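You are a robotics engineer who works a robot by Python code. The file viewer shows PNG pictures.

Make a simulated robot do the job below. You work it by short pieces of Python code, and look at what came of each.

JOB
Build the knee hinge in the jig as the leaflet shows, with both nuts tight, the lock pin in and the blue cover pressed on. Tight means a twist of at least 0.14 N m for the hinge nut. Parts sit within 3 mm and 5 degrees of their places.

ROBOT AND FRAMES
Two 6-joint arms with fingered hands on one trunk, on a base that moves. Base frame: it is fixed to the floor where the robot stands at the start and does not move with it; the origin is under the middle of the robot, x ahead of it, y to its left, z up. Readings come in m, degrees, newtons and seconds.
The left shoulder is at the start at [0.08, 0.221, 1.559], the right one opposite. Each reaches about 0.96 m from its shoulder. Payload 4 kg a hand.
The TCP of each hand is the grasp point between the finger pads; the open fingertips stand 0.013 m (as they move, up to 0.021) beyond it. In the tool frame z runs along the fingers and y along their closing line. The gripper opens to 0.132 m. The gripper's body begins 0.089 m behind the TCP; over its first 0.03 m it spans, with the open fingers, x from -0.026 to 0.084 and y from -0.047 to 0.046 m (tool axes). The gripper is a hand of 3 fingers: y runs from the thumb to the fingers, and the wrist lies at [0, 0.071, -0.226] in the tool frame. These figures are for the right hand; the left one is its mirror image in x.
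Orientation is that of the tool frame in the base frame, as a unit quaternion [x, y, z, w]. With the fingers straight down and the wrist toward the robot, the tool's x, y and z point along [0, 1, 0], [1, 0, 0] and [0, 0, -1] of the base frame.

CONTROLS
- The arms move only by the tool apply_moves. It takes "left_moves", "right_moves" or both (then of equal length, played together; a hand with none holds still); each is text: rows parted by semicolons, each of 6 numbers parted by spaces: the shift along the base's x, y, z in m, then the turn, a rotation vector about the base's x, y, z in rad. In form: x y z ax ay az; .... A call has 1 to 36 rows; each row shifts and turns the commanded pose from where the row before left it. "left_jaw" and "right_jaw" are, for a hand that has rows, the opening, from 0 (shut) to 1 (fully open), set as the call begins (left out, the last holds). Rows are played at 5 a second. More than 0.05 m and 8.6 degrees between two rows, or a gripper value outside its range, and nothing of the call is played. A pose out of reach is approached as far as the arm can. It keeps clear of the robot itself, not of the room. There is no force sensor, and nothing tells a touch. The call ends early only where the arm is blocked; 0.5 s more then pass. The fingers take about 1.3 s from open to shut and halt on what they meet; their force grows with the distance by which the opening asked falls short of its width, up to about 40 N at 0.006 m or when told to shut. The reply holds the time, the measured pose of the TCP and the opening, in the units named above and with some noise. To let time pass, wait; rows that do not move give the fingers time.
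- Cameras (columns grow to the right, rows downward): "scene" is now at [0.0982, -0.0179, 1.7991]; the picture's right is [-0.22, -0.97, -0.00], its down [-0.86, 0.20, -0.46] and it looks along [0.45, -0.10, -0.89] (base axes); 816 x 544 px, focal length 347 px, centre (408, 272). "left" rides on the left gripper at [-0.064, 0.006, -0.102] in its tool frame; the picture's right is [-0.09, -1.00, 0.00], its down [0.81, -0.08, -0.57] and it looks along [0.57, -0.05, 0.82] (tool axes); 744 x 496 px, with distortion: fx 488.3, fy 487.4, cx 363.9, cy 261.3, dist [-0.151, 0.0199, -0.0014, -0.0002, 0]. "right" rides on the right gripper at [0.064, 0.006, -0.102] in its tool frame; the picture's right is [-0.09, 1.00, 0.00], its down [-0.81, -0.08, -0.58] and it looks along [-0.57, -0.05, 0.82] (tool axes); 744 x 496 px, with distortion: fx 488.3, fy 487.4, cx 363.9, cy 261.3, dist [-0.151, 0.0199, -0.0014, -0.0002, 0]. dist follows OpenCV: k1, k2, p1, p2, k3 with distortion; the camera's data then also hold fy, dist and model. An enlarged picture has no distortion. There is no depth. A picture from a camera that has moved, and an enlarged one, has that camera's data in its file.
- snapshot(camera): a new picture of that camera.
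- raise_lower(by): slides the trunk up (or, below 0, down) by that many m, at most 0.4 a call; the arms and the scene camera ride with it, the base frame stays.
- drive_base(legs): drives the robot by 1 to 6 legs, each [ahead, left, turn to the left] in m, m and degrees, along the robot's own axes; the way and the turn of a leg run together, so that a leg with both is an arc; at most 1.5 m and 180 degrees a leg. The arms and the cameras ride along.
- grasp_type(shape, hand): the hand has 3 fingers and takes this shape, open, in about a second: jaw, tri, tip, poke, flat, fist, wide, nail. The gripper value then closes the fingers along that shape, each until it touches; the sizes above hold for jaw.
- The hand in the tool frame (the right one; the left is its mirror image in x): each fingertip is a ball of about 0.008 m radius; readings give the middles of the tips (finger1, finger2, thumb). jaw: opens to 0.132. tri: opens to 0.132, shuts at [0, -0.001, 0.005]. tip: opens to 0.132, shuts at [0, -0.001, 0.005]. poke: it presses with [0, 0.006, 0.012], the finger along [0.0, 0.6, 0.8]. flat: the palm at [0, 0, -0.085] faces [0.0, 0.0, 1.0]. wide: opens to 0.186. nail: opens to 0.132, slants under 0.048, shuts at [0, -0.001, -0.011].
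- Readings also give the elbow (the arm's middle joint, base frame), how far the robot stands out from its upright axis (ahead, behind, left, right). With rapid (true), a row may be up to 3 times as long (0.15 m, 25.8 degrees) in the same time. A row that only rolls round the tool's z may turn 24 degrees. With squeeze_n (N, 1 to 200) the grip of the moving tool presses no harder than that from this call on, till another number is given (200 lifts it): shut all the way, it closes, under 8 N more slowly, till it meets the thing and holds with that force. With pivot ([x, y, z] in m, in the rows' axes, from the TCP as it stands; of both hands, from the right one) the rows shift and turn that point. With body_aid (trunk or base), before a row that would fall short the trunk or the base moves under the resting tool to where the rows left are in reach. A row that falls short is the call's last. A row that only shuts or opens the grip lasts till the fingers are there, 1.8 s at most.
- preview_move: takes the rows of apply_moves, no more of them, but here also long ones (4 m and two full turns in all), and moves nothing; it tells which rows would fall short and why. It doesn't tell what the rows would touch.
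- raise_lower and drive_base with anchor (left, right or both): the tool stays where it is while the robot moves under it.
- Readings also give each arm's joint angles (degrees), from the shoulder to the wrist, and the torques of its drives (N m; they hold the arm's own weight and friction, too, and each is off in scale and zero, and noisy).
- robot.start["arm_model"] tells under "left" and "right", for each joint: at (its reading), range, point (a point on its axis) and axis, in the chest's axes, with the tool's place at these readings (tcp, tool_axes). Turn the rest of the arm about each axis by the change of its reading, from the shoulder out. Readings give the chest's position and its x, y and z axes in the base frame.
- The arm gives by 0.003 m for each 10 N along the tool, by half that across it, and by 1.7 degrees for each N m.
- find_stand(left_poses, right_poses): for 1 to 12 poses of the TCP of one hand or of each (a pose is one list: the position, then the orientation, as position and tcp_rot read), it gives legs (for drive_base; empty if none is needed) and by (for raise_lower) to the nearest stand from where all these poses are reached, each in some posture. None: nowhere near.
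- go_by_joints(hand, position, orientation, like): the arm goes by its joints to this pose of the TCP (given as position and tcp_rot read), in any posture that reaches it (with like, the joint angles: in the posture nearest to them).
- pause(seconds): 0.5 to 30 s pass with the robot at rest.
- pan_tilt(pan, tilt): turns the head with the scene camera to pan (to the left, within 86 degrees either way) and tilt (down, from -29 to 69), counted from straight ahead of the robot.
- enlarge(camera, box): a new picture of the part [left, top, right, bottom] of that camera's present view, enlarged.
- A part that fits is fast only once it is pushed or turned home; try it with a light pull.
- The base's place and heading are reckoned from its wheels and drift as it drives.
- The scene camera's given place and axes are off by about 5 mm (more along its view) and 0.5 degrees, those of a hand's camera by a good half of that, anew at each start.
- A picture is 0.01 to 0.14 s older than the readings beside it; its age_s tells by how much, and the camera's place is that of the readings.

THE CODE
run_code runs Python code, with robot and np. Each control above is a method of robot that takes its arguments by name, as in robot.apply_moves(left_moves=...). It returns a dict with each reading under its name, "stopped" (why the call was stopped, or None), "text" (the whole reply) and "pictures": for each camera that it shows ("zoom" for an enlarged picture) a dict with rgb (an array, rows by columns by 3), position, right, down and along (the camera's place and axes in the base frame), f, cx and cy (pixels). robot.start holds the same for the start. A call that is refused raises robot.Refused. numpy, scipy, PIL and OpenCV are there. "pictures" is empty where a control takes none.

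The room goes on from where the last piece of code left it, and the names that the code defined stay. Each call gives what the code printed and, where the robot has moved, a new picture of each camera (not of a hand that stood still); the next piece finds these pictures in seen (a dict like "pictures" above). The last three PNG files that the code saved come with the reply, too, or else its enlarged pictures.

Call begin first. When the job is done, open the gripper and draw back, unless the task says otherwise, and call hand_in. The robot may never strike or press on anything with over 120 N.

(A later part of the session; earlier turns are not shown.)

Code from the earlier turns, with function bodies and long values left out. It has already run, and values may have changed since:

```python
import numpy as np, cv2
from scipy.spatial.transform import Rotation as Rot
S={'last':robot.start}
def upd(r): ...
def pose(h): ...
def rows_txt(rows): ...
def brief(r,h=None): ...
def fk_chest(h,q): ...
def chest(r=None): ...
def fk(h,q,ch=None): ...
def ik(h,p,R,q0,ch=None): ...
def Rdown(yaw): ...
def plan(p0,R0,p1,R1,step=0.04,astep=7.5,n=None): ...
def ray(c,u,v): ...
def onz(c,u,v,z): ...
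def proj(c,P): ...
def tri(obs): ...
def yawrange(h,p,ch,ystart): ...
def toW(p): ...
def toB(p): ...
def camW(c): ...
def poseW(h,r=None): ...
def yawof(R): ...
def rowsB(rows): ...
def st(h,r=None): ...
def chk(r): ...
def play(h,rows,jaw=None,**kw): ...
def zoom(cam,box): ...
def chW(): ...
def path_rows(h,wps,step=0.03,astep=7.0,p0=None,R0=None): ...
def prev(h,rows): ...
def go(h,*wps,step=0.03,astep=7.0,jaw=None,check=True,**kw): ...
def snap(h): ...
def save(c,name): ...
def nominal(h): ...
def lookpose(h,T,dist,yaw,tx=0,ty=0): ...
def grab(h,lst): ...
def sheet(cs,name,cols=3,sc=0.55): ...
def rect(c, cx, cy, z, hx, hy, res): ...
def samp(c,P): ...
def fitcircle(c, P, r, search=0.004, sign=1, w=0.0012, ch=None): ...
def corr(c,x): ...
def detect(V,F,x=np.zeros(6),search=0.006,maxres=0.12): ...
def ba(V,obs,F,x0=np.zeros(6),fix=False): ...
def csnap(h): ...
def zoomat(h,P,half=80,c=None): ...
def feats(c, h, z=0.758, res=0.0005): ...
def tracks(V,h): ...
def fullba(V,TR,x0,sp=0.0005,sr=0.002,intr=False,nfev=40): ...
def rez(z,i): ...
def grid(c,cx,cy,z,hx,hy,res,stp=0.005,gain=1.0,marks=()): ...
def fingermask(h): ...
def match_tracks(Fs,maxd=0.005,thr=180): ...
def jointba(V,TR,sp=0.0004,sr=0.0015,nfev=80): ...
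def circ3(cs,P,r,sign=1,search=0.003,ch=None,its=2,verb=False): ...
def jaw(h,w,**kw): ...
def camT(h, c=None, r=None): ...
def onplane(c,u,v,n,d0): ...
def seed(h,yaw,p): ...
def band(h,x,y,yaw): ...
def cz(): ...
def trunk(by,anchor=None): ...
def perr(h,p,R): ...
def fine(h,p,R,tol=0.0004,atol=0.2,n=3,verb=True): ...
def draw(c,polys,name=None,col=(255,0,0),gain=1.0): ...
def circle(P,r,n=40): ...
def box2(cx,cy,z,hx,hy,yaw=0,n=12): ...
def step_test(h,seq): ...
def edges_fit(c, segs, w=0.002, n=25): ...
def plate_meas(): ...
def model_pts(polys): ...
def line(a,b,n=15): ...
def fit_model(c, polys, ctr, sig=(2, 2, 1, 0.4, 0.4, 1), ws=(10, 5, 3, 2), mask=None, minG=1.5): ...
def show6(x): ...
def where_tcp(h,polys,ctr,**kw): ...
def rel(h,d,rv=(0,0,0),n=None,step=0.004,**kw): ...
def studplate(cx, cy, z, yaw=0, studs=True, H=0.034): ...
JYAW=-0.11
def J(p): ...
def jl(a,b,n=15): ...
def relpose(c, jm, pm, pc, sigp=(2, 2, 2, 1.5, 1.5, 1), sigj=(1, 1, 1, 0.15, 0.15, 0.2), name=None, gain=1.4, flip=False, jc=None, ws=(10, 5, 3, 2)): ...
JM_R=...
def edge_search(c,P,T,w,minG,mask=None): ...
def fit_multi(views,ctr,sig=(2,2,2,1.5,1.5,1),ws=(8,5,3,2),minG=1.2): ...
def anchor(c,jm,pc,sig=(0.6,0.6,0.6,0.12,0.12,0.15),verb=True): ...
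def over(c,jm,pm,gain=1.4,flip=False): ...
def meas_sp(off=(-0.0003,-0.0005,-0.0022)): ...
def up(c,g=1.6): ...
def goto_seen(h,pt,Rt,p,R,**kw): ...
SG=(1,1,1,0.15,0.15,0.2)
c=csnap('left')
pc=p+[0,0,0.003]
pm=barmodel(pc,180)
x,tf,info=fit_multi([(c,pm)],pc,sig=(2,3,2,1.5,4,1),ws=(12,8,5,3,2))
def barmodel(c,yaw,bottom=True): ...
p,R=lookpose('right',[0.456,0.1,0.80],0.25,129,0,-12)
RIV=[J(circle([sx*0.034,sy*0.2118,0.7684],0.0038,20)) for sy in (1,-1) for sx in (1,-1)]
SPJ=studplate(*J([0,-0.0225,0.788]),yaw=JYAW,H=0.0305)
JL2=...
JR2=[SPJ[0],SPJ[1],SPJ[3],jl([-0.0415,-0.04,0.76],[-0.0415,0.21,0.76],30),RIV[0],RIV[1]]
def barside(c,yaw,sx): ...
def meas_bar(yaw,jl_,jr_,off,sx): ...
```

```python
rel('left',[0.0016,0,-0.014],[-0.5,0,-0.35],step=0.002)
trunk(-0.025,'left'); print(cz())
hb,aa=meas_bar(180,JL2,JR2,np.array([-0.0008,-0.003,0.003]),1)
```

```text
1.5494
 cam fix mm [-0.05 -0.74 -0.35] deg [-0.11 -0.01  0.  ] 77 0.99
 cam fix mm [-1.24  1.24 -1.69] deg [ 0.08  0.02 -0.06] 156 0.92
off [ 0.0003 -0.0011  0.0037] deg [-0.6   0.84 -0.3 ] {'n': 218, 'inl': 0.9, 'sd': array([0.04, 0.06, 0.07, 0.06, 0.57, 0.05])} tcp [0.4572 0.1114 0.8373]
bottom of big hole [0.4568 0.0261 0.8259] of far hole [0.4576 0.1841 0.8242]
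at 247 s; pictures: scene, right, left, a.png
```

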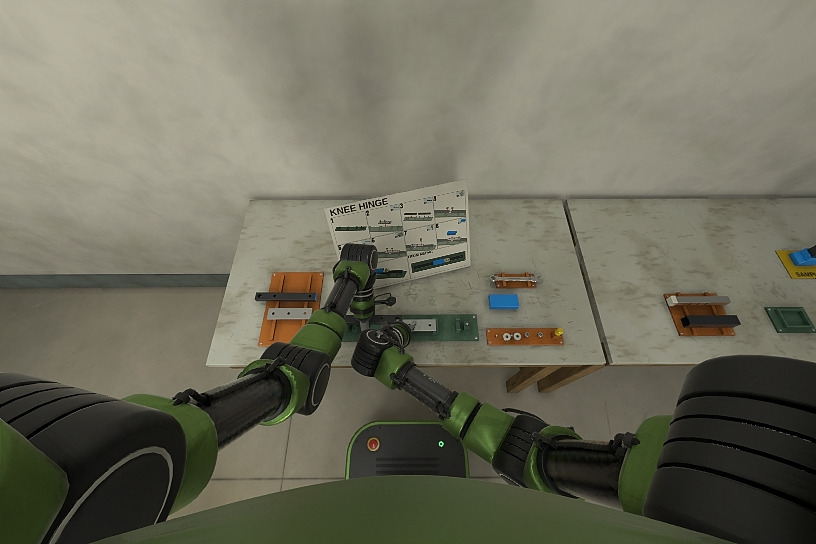

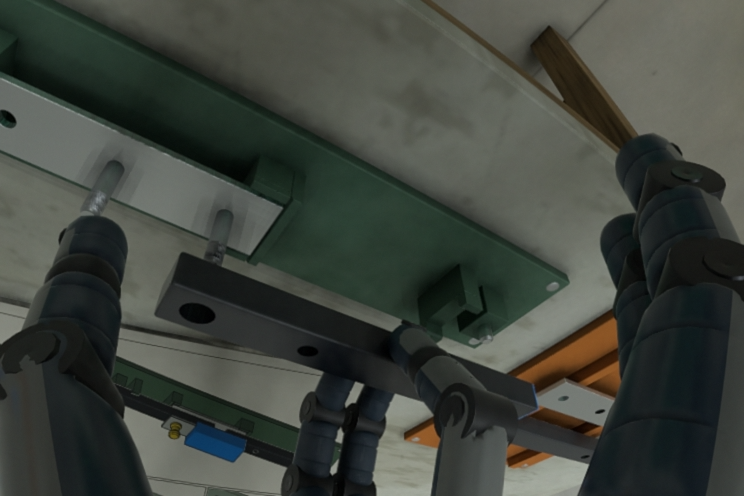

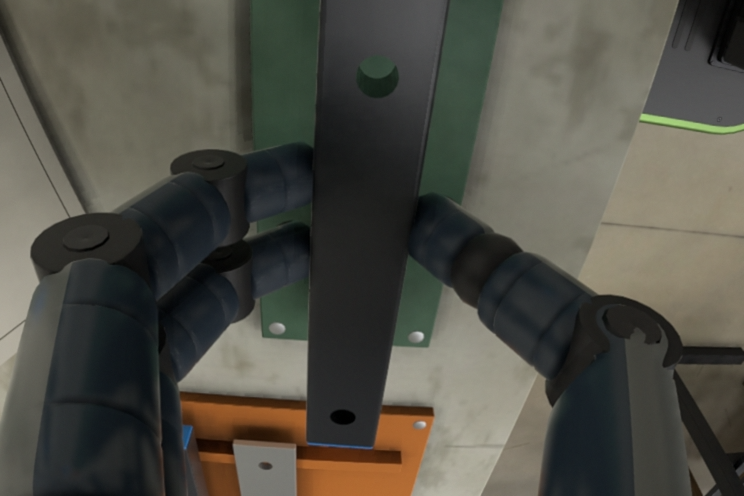

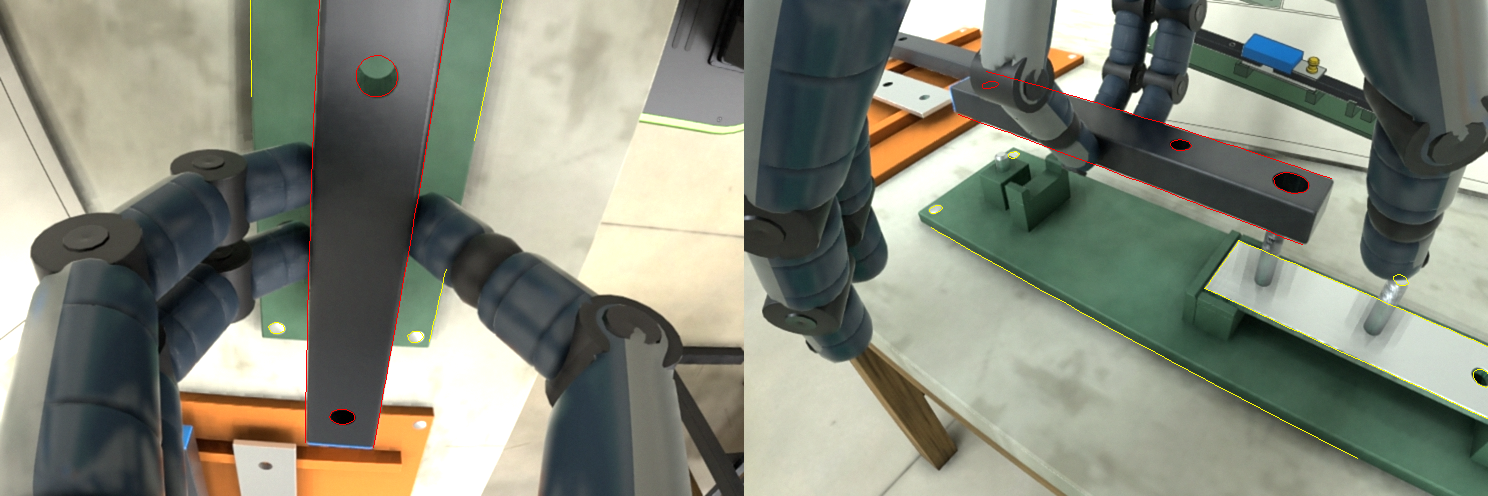

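```python
rel('left',[-0.0007,0.0004,-0.024],step=0.0015)
hb,aa=meas_bar(180,JL2,JR2,np.array([-0.0003,-0.002,0.003]),1)
```

```text
cam fix mm [ 0.35 -1.06  0.16] deg [-0.13 -0.02  0.03] 78 0.99
 cam fix mm [-1.25  1.32 -1.56] deg [ 0.08  0.   -0.06] 144 0.81
off [-0.0005 -0.001   0.0039] deg [-0.41  1.92 -0.27] {'n': 225, 'inl': 0.88, 'sd': array([0.04, 0.07, 0.08, 0.06, 0.63, 0.05])} tcp [0.4577 0.1114 0.8132]
bottom of big hole [0.4563 0.0263 0.8017] of far hole [0.457  0.1843 0.8006]
at 251 s; pictures: scene, left, a.png
```

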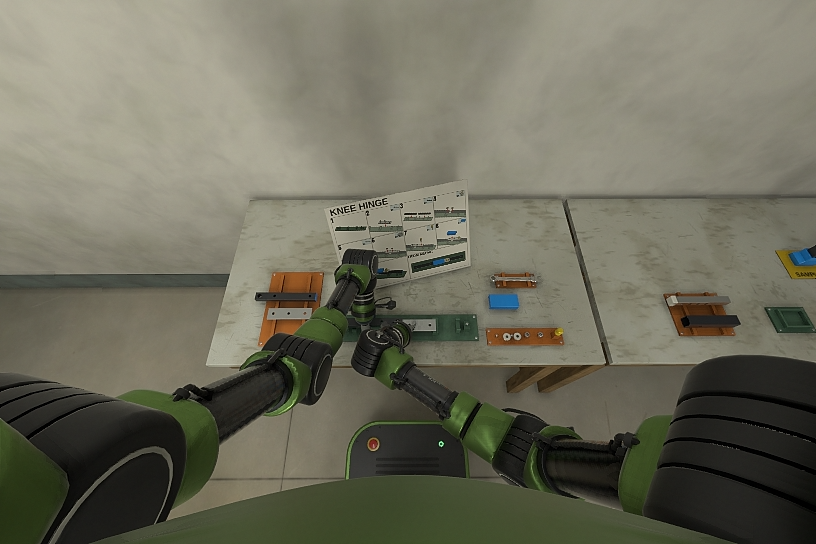

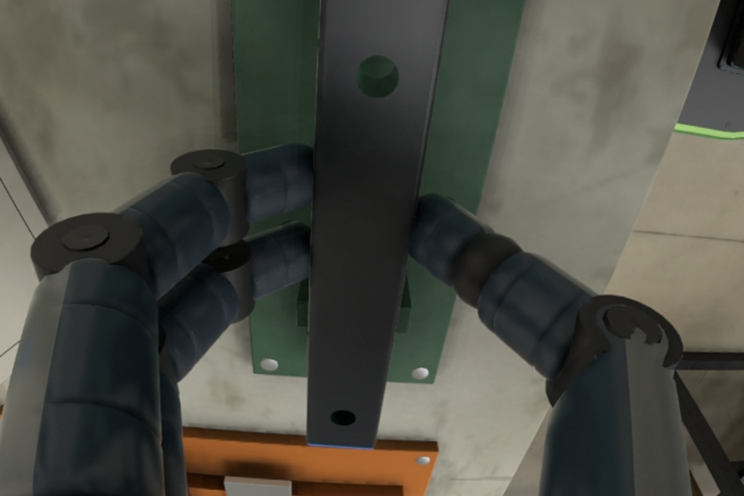

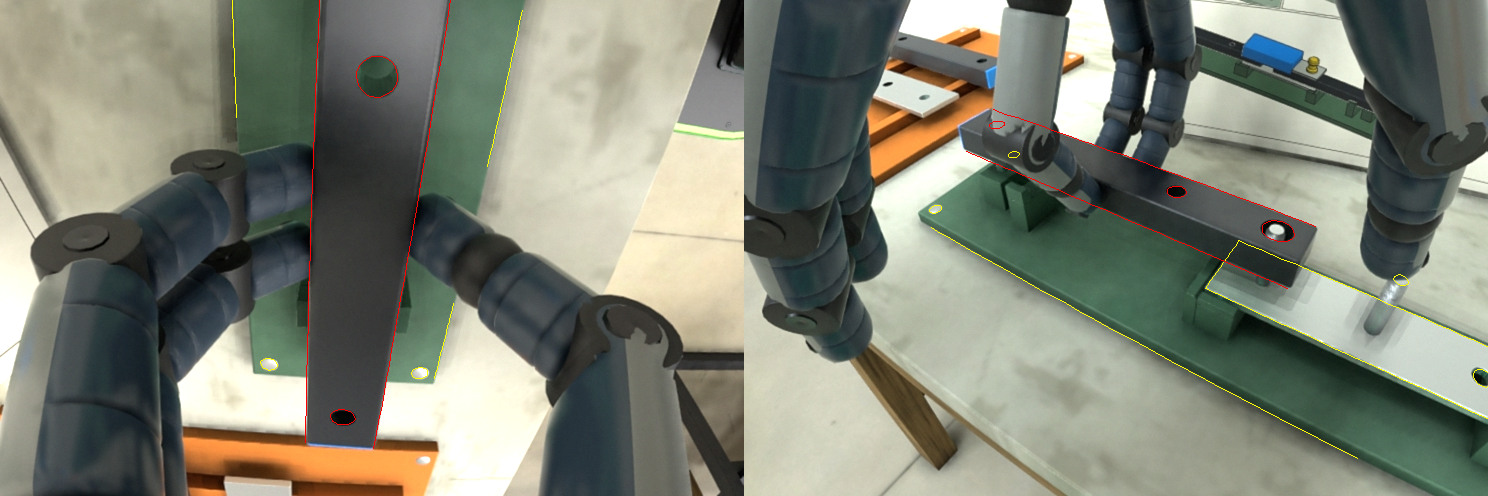

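```python
rel('left',[-0.0005,0.0002,-0.007],step=0.001)
hb,aa=meas_bar(180,JL2,JR2,np.array([-0.0003,-0.002,0.003]),1)
if abs(aa[0])<1.0 and hb[:,2].max()<0.796:
    rel('left',[0,0,0.788-hb[:,2].mean()],step=0.001)
    hb,aa=meas_bar(180,JL2,JR2,np.array([-0.0003,-0.002,0.003]),1)
```

```text
cam fix mm [ 0.01 -0.59  0.44] deg [-0.08  0.01  0.04] 78 0.97
 cam fix mm [-1.2   1.31 -1.66] deg [ 0.09 -0.02 -0.03] 144 0.82
off [-0.0009 -0.0018  0.0038] deg [1.14 1.93 0.26] {'n': 219, 'inl': 0.87, 'sd': array([0.04, 0.07, 0.08, 0.07, 0.66, 0.05])} tcp [0.4583 0.1121 0.8062]
bottom of big hole [0.4573 0.0266 0.7923] of far hole [0.4566 0.1846 0.7955]
at 254 s; pictures: scene, left, a.png
```

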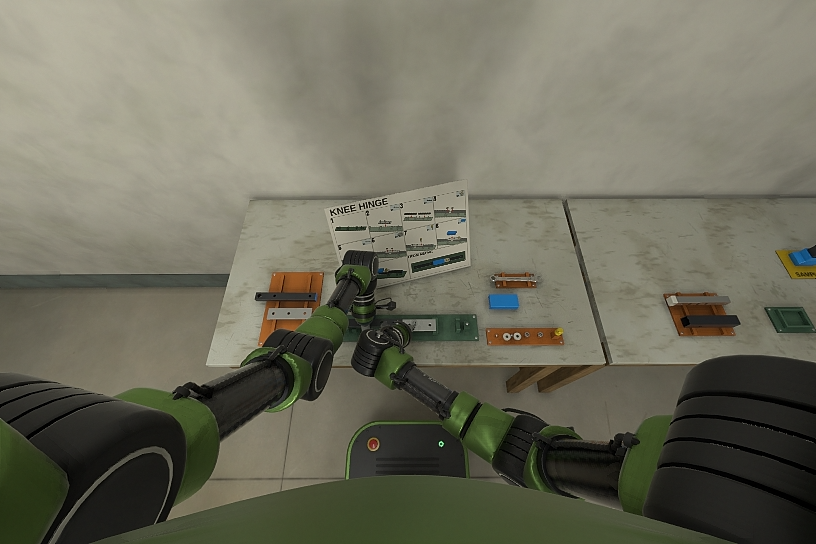

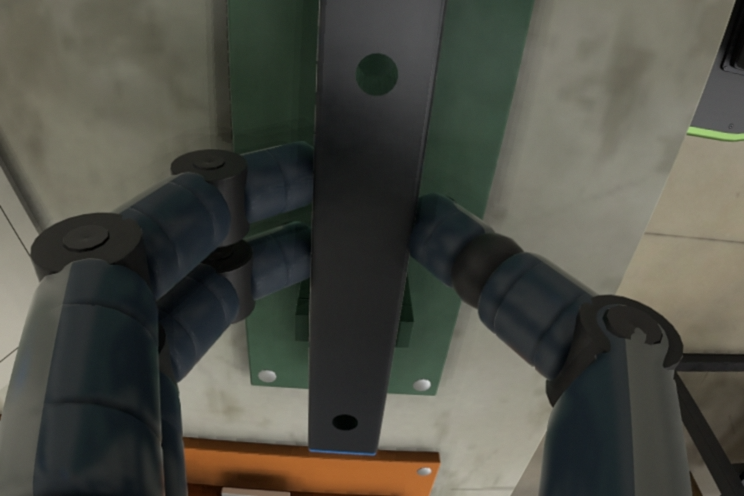

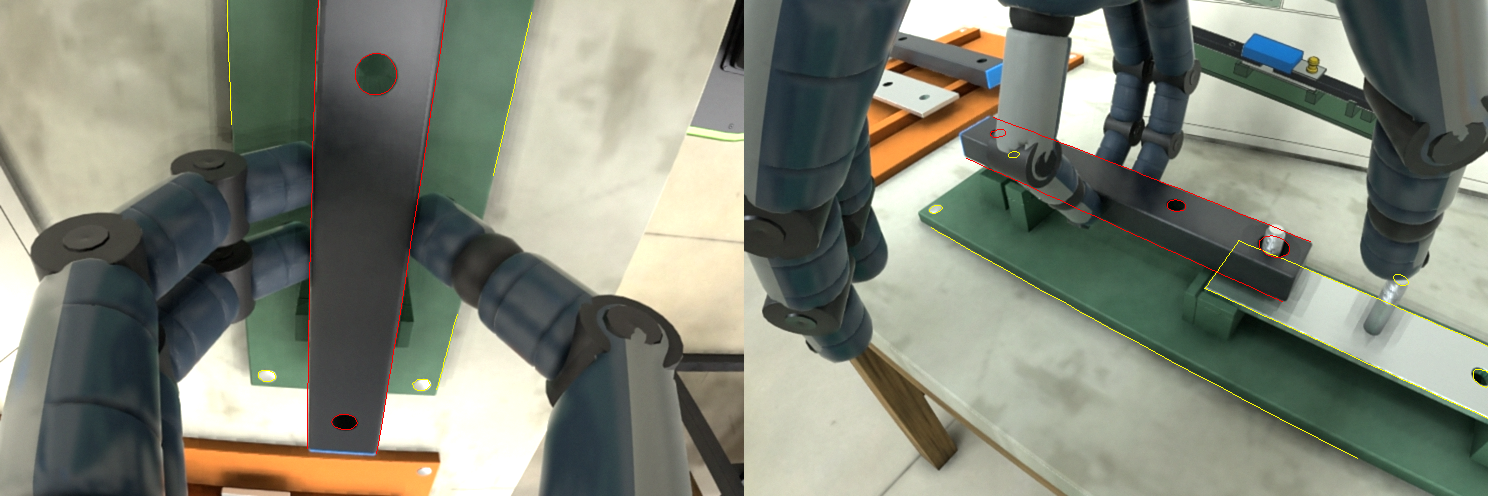

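```python
rel('left',[-0.0012,0,0],n=3); rel('left',[0,0,-0.003],step=0.001)
hb,aa=meas_bar(180,JL2,JR2,np.array([-0.0003,-0.002,0.003]),1)
```

```text
cam fix mm [ 0.97 -1.15  0.77] deg [-0.12 -0.02  0.03] 79 0.86
 cam fix mm [-1.24  1.11 -1.65] deg [ 0.06  0.03 -0.05] 145 0.79
off [-0.0001 -0.002   0.0034] deg [-0.04  1.63 -0.09] {'n': 217, 'inl': 0.82, 'sd': array([0.05, 0.08, 0.09, 0.07, 0.65, 0.05])} tcp [0.4564 0.1122 0.8029]
bottom of big hole [0.4557 0.0261 0.7904] of far hole [0.456  0.1841 0.7903]
at 256 s; pictures: scene, left, a.png
```

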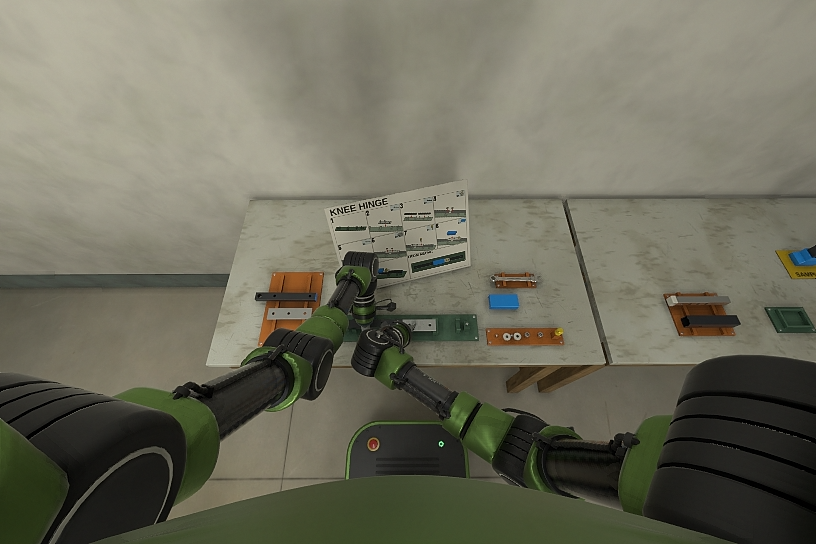

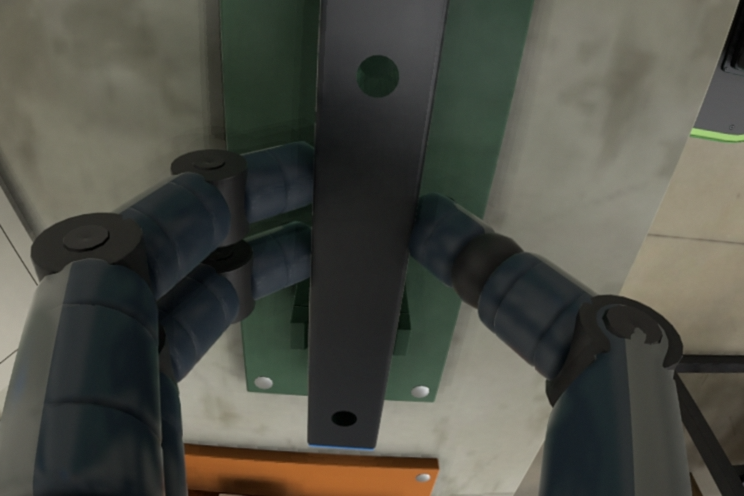

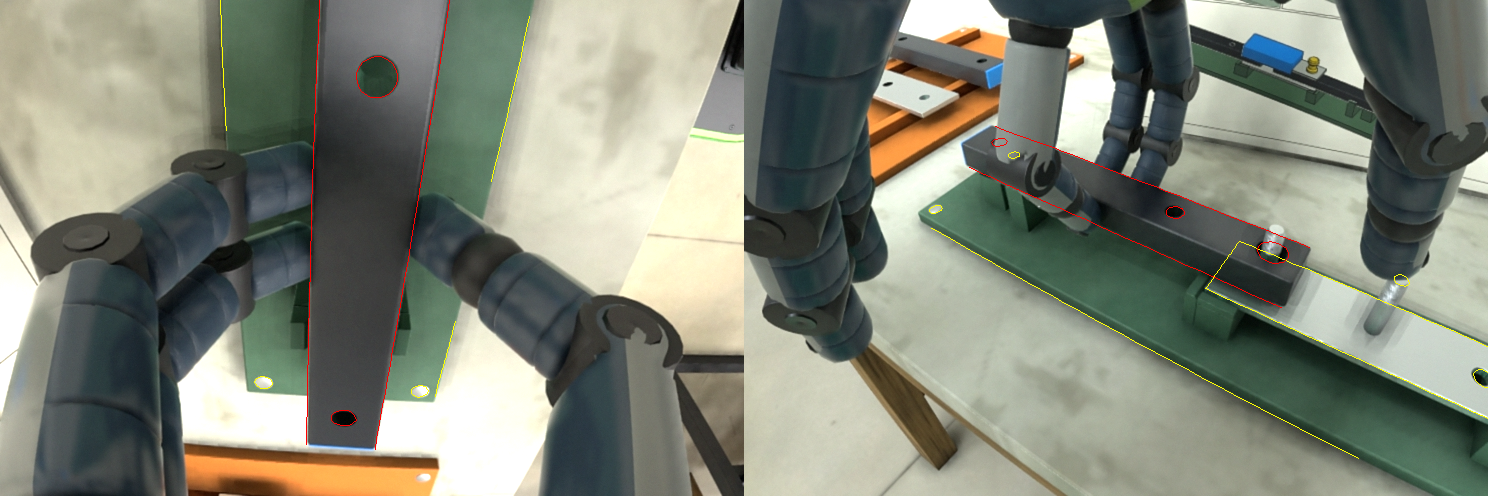

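```python
rel('left',[0.0002,0.0002,-0.0025],step=0.001)
hb,aa=meas_bar(180,JL2,JR2,np.array([-0.0003,-0.002,0.003]),1)
r=jaw('left',0.028); r=jaw('left',0.04); print(r['left_width'])
rel('left',[0,0,0.035],step=0.005)
hb,aa=meas_bar(180,JL2,JR2,J([0,0.109,0.804])-poseW('left')[0],1)
zz=zoomat('right',[0.456,0.026,0.80],80); save(up(zz,2),'b.png')
```

```text
cam fix mm [ 0.05 -0.82  0.09] deg [-0.12 -0.01  0.01] 78 0.99
 cam fix mm [-1.35  0.92 -1.58] deg [ 0.09  0.03 -0.06] 140 0.81
off [-0.0009 -0.0021  0.0027] deg [-0.08  1.15 -0.15] {'n': 218, 'inl': 0.88, 'sd': array([0.04, 0.07, 0.09, 0.07, 0.66, 0.05])} tcp [0.4569 0.1128 0.8014]
bottom of big hole [0.4556 0.0267 0.7882] of far hole [0.456  0.1847 0.788 ]
0.0398
 cam fix mm [ 0.77 -0.9  -0.02] deg [-0.06 -0.04 -0.04] 77 0.91
 cam fix mm [-1.4   0.93 -1.47] deg [ 0.11 -0.01 -0.06] 130 0.82
off [ 0.0001 -0.0012 -0.0332] deg [0.23 0.46 0.06] {'n': 231, 'inl': 0.84, 'sd': array([0.06, 0.1 , 0.1 , 0.08, 0.71, 0.06])} tcp [0.4562 0.1121 0.8367]
bottom of big hole [0.4563 0.0269 0.7872] of far hole [0.4561 0.1849 0.7878]
at 262 s; pictures: scene, left, a.png, b.png
```

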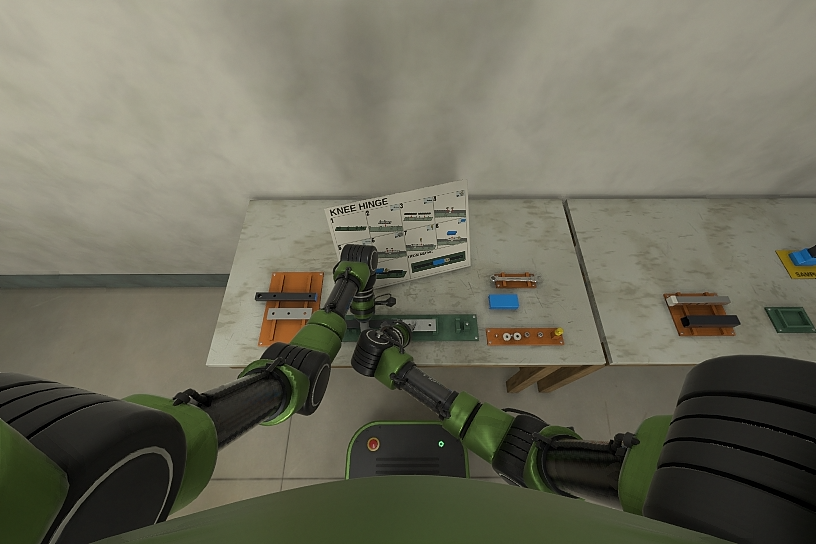

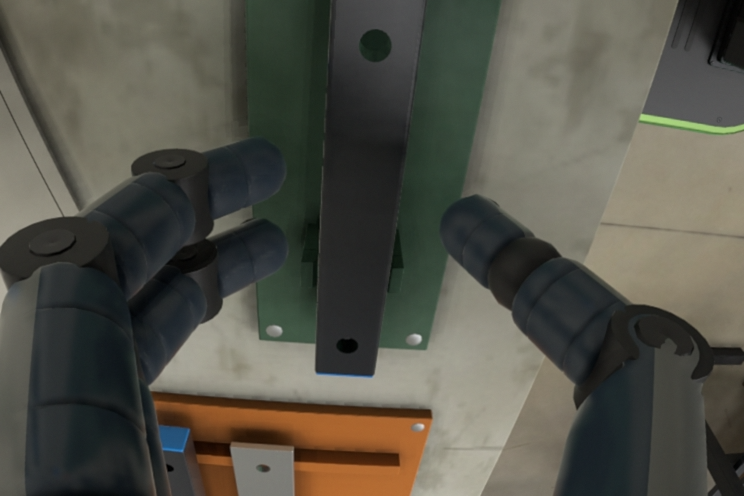

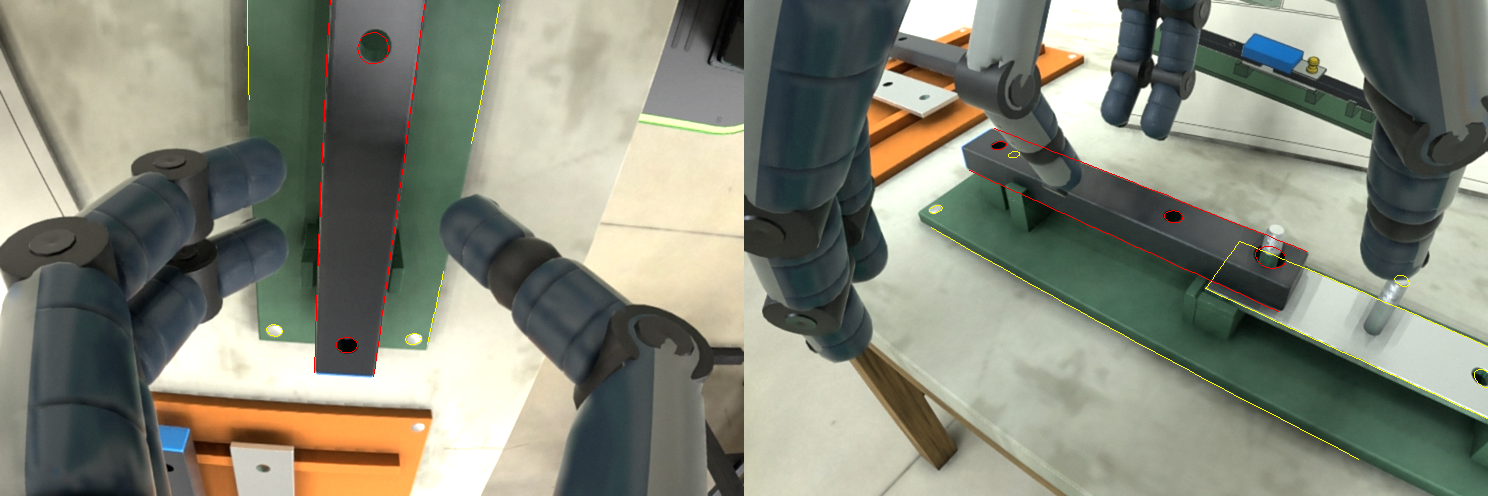

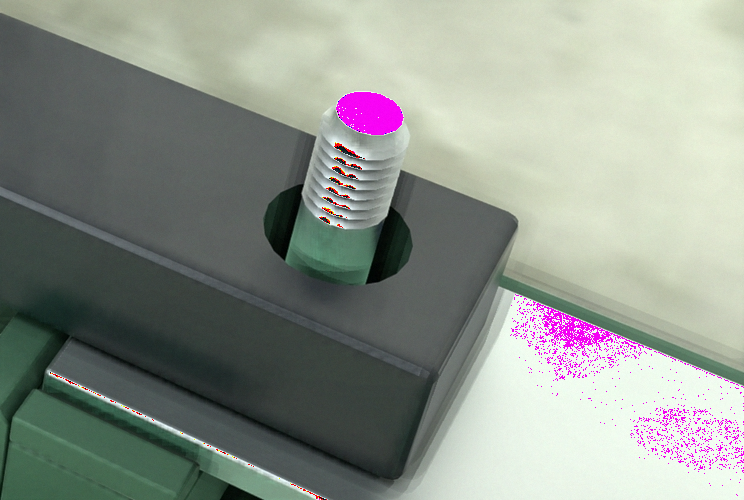

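```python
def up(c,g=1.6): return np.clip(np.asarray(c['rgb']).astype(float)*g,0,255).astype(np.uint8)[::-1,::-1]
go('right',([0.31,-0.08,0.9],120),([0.32,-0.27,0.97],110))
trunk(0.025)
go('left',([0.456,0.13,0.86],50),([0.456,0.2,0.88],100),([0.5,0.376,0.9],170)); st('left')
trunk(1.52-cz())
jaw('left',0.034)
go('left',([0.5525,0.3764,0.83],179.2),step=0.015)
cB=np.array([0.5524,0.3764,0.7946]); B1=barmodel(cB,-0.8)+[circle([0.4988,0.3645,0.7825],0.0042,20),circle([0.4988,0.4114,0.7825],0.0042,20)]
pt,Rt,c,pl=where_tcp('left',B1,cB,sig=SG); draw(c,pl,'a.png',gain=1.5);
```

```text
left p [0.4995 0.3774 0.8988] yaw 170.2 z [ 0.001  0.002 -1.   ] w 0.0402 q [25.9, 1.6, 0.0, 82.6, 27.8, -53.1, 133.8] t 272.5
read [0.5514 0.3768 0.8304] seen [0.5518 0.3777 0.83  ] yaw 179.07 z [ 0.001 -0.005 -1.   ] {'n': 122, 'inl': 0.94, 'sd': array([0.05, 0.08, 0.22, 0.12, 0.13, 0.05])}
at 276 s; pictures: scene, right, left, a.png
```

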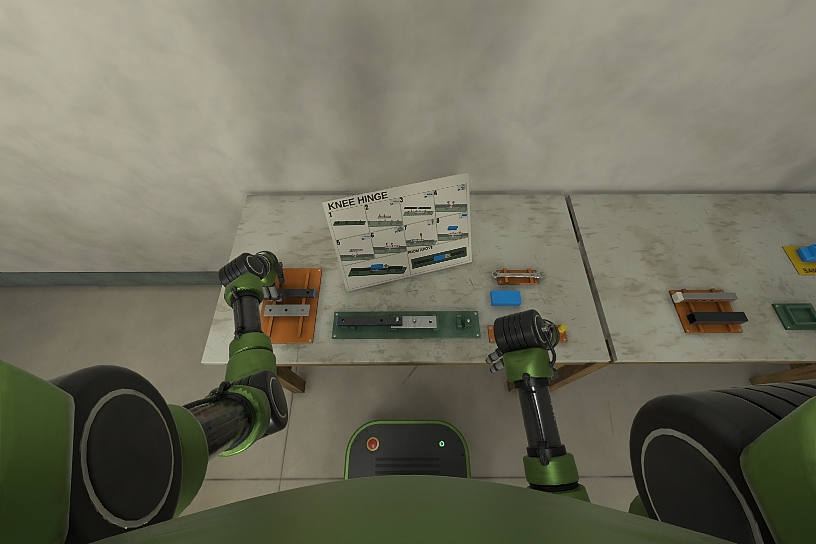

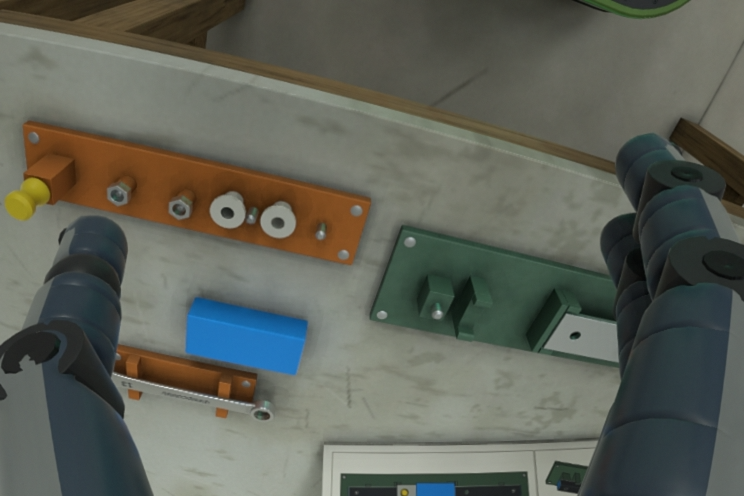

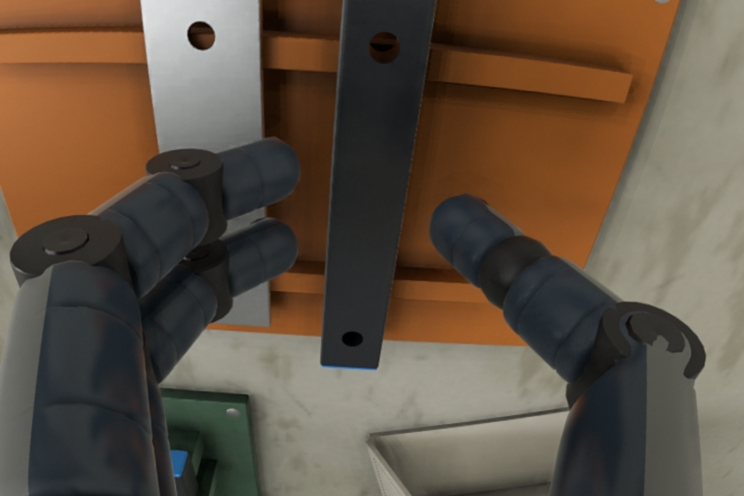

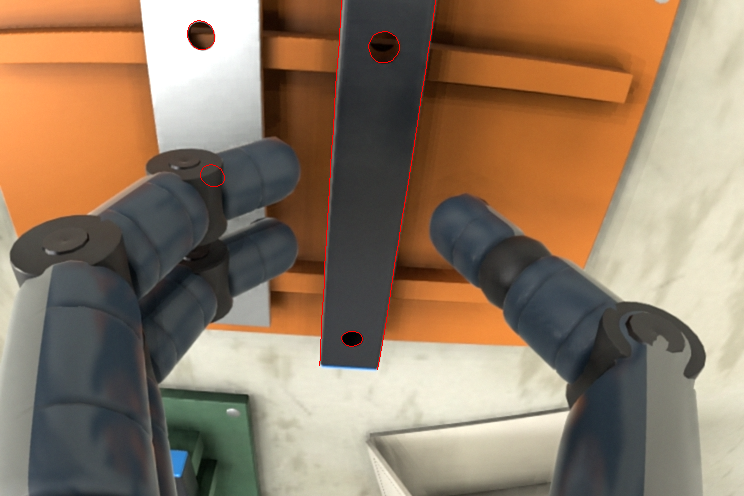

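```python
tgt=np.array([0.5525,0.3764,0.7935])
rel('left',tgt-pt,step=0.003)
pt,Rt,c,pl=where_tcp('left',B1,cB,sig=SG)
if np.linalg.norm(pt-tgt)>0.001:
    rel('left',(tgt-pt)*0.7,n=3); pt,Rt,c,pl=where_tcp('left',B1,cB,sig=SG)
if np.linalg.norm(pt-tgt)<0.0025:
    r=jaw('left',0,squeeze_n=8); print(r['left_width'],r['left_fingertips'])
    r=jaw('left',0,squeeze_n=30); print(r['left_width'],r['left_fingertips'])
    rel('left',[0,0,0.012],step=0.003); rel('left',[0,0,0.046],step=0.008); st('left')
```

```text
read [0.5511 0.3755 0.7914] seen [0.5513 0.3774 0.7913] yaw 179.16 z [ 0.001 -0.005 -1.   ] {'n': 118, 'inl': 0.96, 'sd': array([0.04, 0.07, 0.15, 0.1 , 0.13, 0.05])}
read [0.5518 0.3752 0.7949] seen [0.5528 0.375  0.7948] yaw 179.03 z [ 0.002 -0.006 -1.   ] {'n': 120, 'inl': 0.97, 'sd': array([0.04, 0.08, 0.16, 0.1 , 0.13, 0.05])}
0.0226 [[-0.0123, 0.0185, 0.005], [0.0122, 0.0185, 0.0051], [0.0005, -0.019, 0.003]]
0.0216 [[-0.0123, 0.0185, 0.005], [0.0122, 0.0185, 0.0051], [0.0003, -0.0171, 0.0034]]
left p [0.5538 0.3761 0.8531] yaw 179.1 z [ 0.001 -0.003 -1.   ] w 0.0217 q [21.6, 8.4, 0.0, 74.7, 19.6, -46.9, 149.0] t 286.0
at 286 s; pictures: scene, left
```

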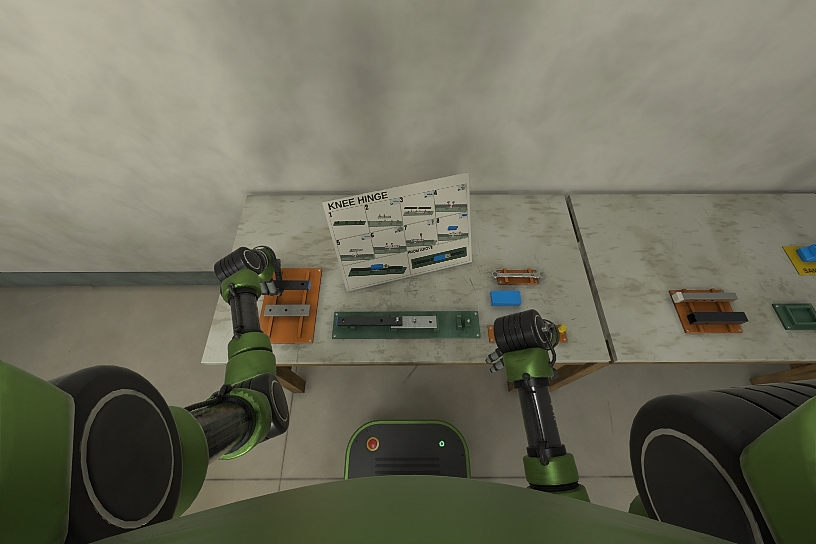

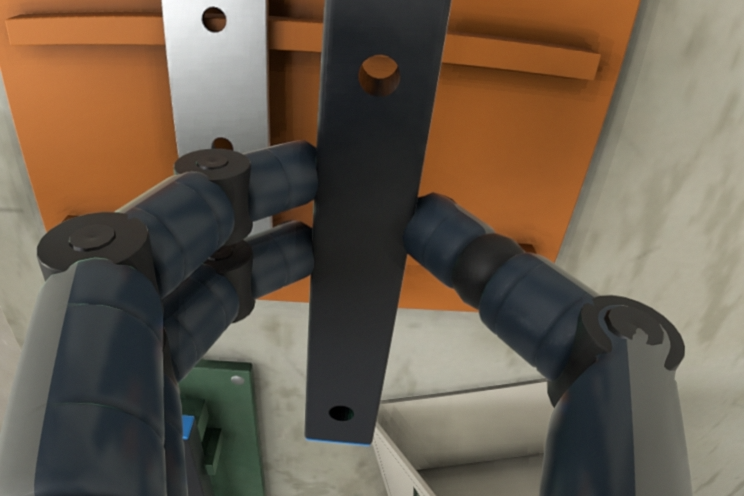

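```python
go('left',([0.435,0.36,0.853],179),step=0.02)
trunk(1.578-cz(),'left'); print(cz())
go('left',([0.435,0.36,0.853],90),([0.435,0.36,0.853],0),([0.435,0.36,0.853],-90),astep=6); st('left')
if S['ok']:
    go('left',([0.43,0.2,0.855],-115),([0.445,0.0,0.855],-170),step=0.02,astep=6); st('left')
if S['ok']:
    trunk(1.53-cz(),'left'); go('left',([0.4559,-0.108,0.85],-180.1),step=0.015); st('left')
```

```text
1.5759
left p [0.4358 0.36   0.8527] yaw -90.0 z [-0.008 -0.001 -1.   ] w 0.0216 q [11.2, 0.1, 0.0, 75.7, -41.4, -72.5, -89.2] t 299.5
left p [ 0.4424 -0.0005  0.8552] yaw -169.8 z [-0.004 -0.007 -1.   ] w 0.0226 q [-38.4, 1.7, 0.0, 74.2, -36.8, -53.2, -114.4] t 304.7
left p [ 0.4584 -0.1086  0.8503] yaw 179.8 z [ 0.001  0.004 -1.   ] w 0.0222 q [-47.0, 12.5, 0.0, 66.9, -35.2, -55.4, -118.7] t 308.3
at 308 s; pictures: scene, right, left
```

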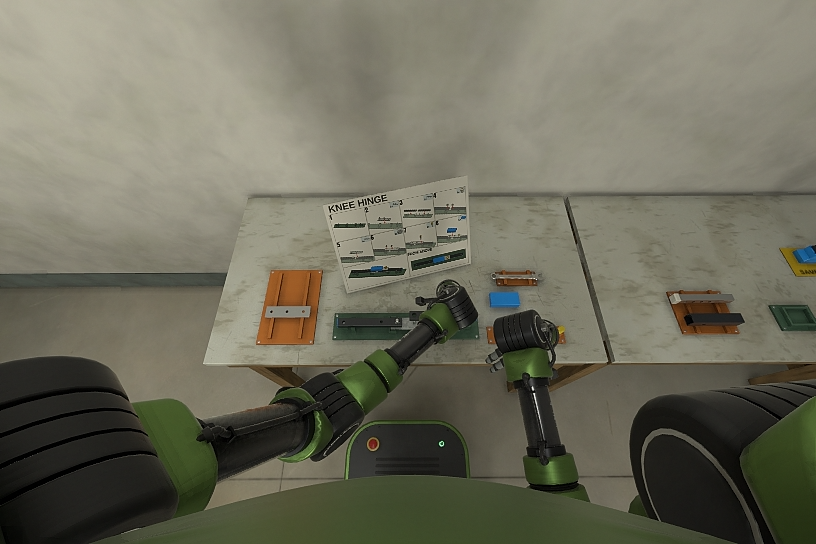

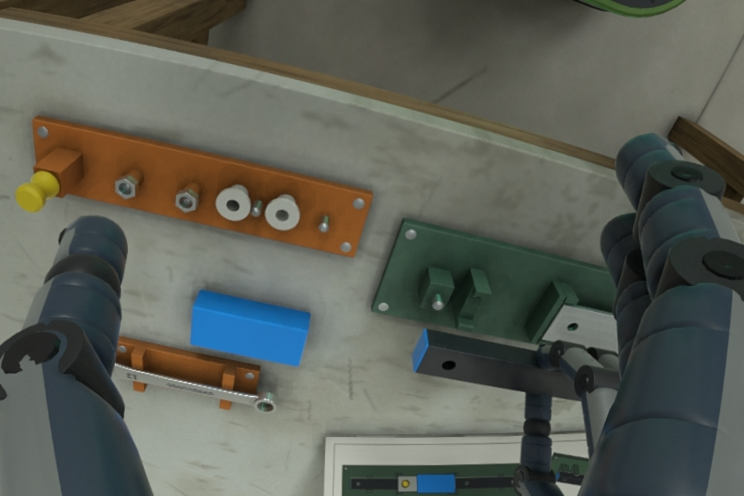

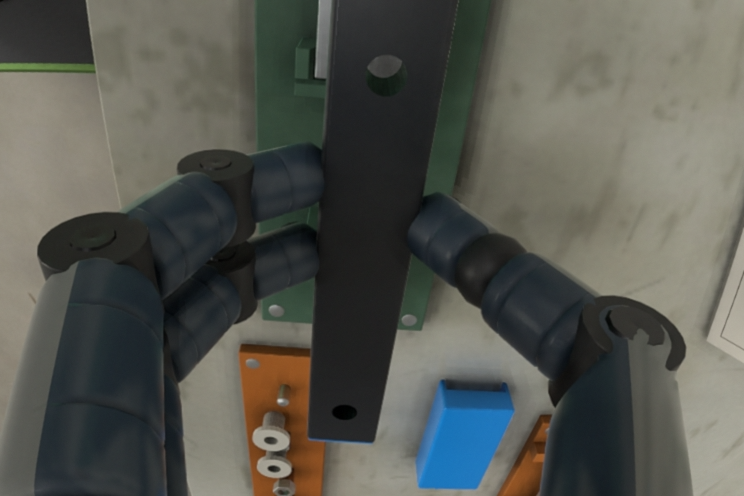

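```python
p,R=lookpose('right',[0.456,-0.13,0.80],0.28,125,0,-15); print(p,p+R@[0,0.071,-0.226])
go('right',(p,R)); st('right')
JL3=[jl([0.0415,-0.06,0.768],[0.0415,-0.1,0.768]),jl([-0.0415,-0.06,0.768],[-0.0415,-0.1,0.768]),jl([0.0415,-0.17,0.768],[0.0415,-0.215,0.768]),RIV[2],RIV[3]]
JR3=[jl([-0.0415,0.0,0.76],[-0.0415,-0.21,0.76],30),RIV[2],RIV[3],JM_R[1],JM_R[2],JM_R[3],jl([-0.018,-0.088,0.788],[-0.018,0.0,0.788])]
hb,aa=meas_bar(0,JL3,JR3,np.array([0.0004,0.001,0.001]),-1)
print('stud',J([0,-0.025,0]),'pin',J([0,-0.183,0]))
```

```text
[ 0.3481 -0.1951  0.898 ] [ 0.2594 -0.1705  1.1163]
right p [ 0.3474 -0.1955  0.8988] yaw 125.3 z [ 0.214  0.154 -0.965] w 0.1318 q [-16.0, -29.5, 0.0, 113.5, -37.8, -61.4, -91.9] t 309.6
 cam fix mm [-0.4  -0.19 -0.43] deg [-0.04  0.02 -0.08] 75 0.89
 cam fix mm [ 0.27  1.26 -0.1 ] deg [ 0.09 -0.   -0.04] 102 0.99
off [-0.0013  0.0015  0.001 ] deg [ 0.11  0.96 -0.43] {'n': 215, 'inl': 0.77, 'sd': array([0.04, 0.07, 0.08, 0.07, 0.66, 0.05])} tcp [ 0.4586 -0.1084  0.8502]
bottom of big hole [ 0.4576 -0.0228  0.8354] of far hole [ 0.4564 -0.1808  0.8351]
stud [ 0.4561 -0.0234  0.    ] pin [ 0.4557 -0.1814  0.    ]
at 310 s; pictures: scene, right, a.png
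```

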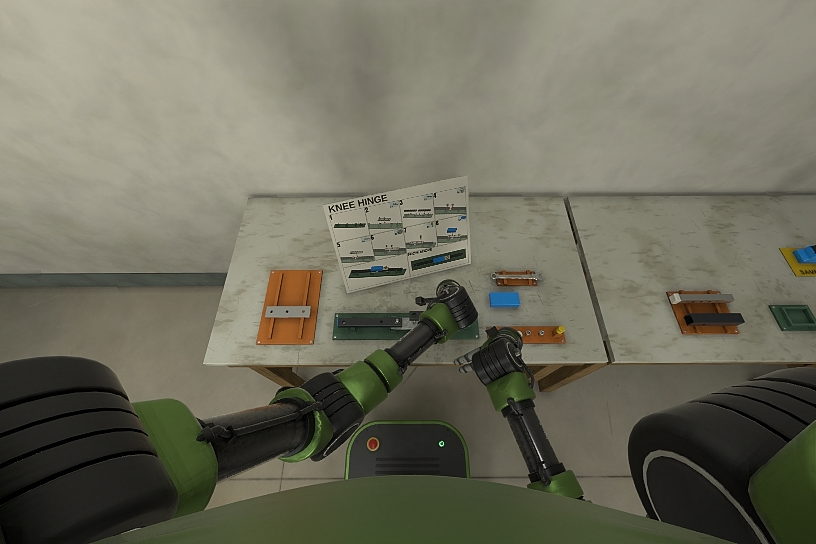

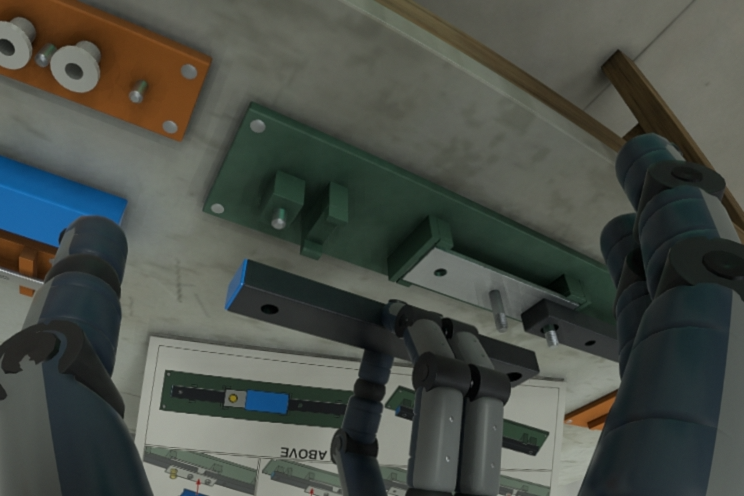

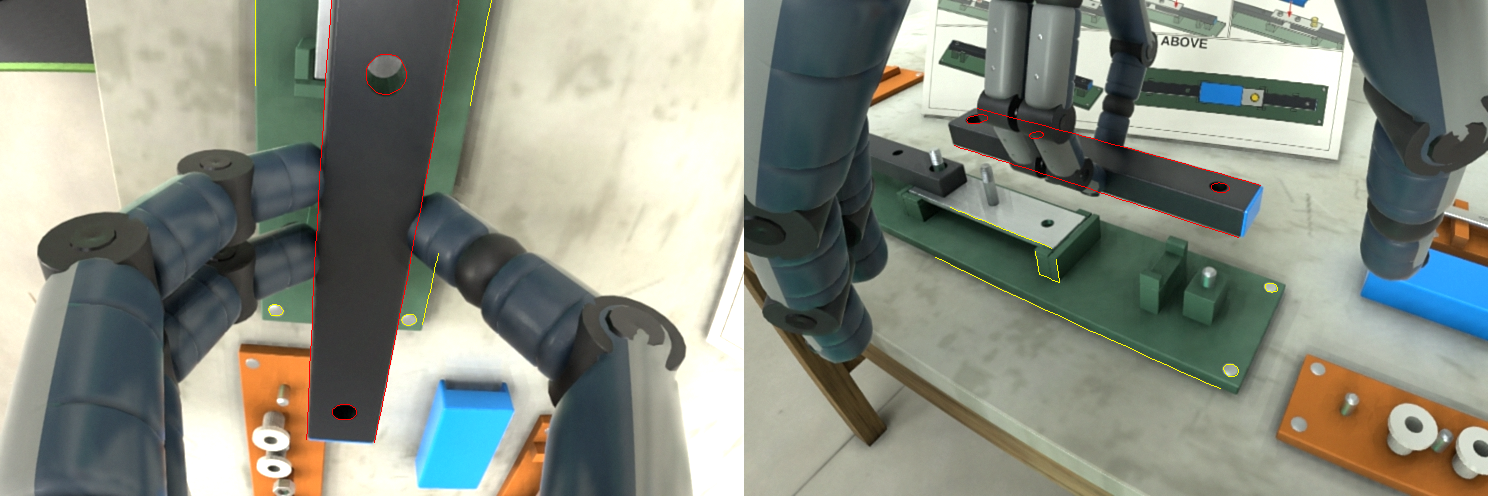

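```python
GB=np.array([J([0,-0.025,0]),J([0,-0.183,0])]); OFF=np.array([-0.001,0.0015,0.001])
rel('left',[-0.0011,-0.0006,-0.013],[0,0,0.3],step=0.0015)
hb,aa=meas_bar(0,JL3,JR3,OFF,-1)
e=(GB-hb)[:,:2].mean(0); print(e)
if np.abs(e).max()<0.0018:
    rel('left',[e[0]*0.7,e[1]*0.7,0.8005-hb[:,2].min()],step=0.0015)
    hb,aa=meas_bar(0,JL3,JR3,OFF,-1); print((GB-hb)[:,:2])
```

```text
cam fix mm [-1.02 -0.18 -0.59] deg [-0.05  0.06 -0.12] 77 0.95
 cam fix mm [ 0.34  1.24 -0.03] deg [ 0.08 -0.   -0.05] 102 0.99
off [-0.0001  0.0023  0.0007] deg [ 0.12  1.33 -0.49] {'n': 215, 'inl': 0.75, 'sd': array([0.05, 0.07, 0.1 , 0.07, 0.72, 0.05])} tcp [ 0.4565 -0.1097  0.8377]
bottom of big hole [ 0.4567 -0.0234  0.8226] of far hole [ 0.4554 -0.1814  0.8223]
[-0.0002  0.    ]
 cam fix mm [-0.42 -0.65 -0.15] deg [-0.12  0.02 -0.08] 78 1.0
 cam fix mm [ 0.32  1.29 -0.11] deg [ 0.05 -0.   -0.04] 102 0.99
off [0.0003 0.0017 0.    ] deg [ 0.14  1.81 -0.57] {'n': 225, 'inl': 0.81, 'sd': array([0.05, 0.07, 0.1 , 0.08, 0.75, 0.05])} tcp [ 0.4562 -0.1087  0.8164]
bottom of big hole [ 0.4569 -0.023   0.8006] of far hole [ 0.4553 -0.181   0.8002]
[[-0.0008 -0.0004]
 [ 0.0005 -0.0004]]
at 317 s; pictures: scene, left, a.png
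```

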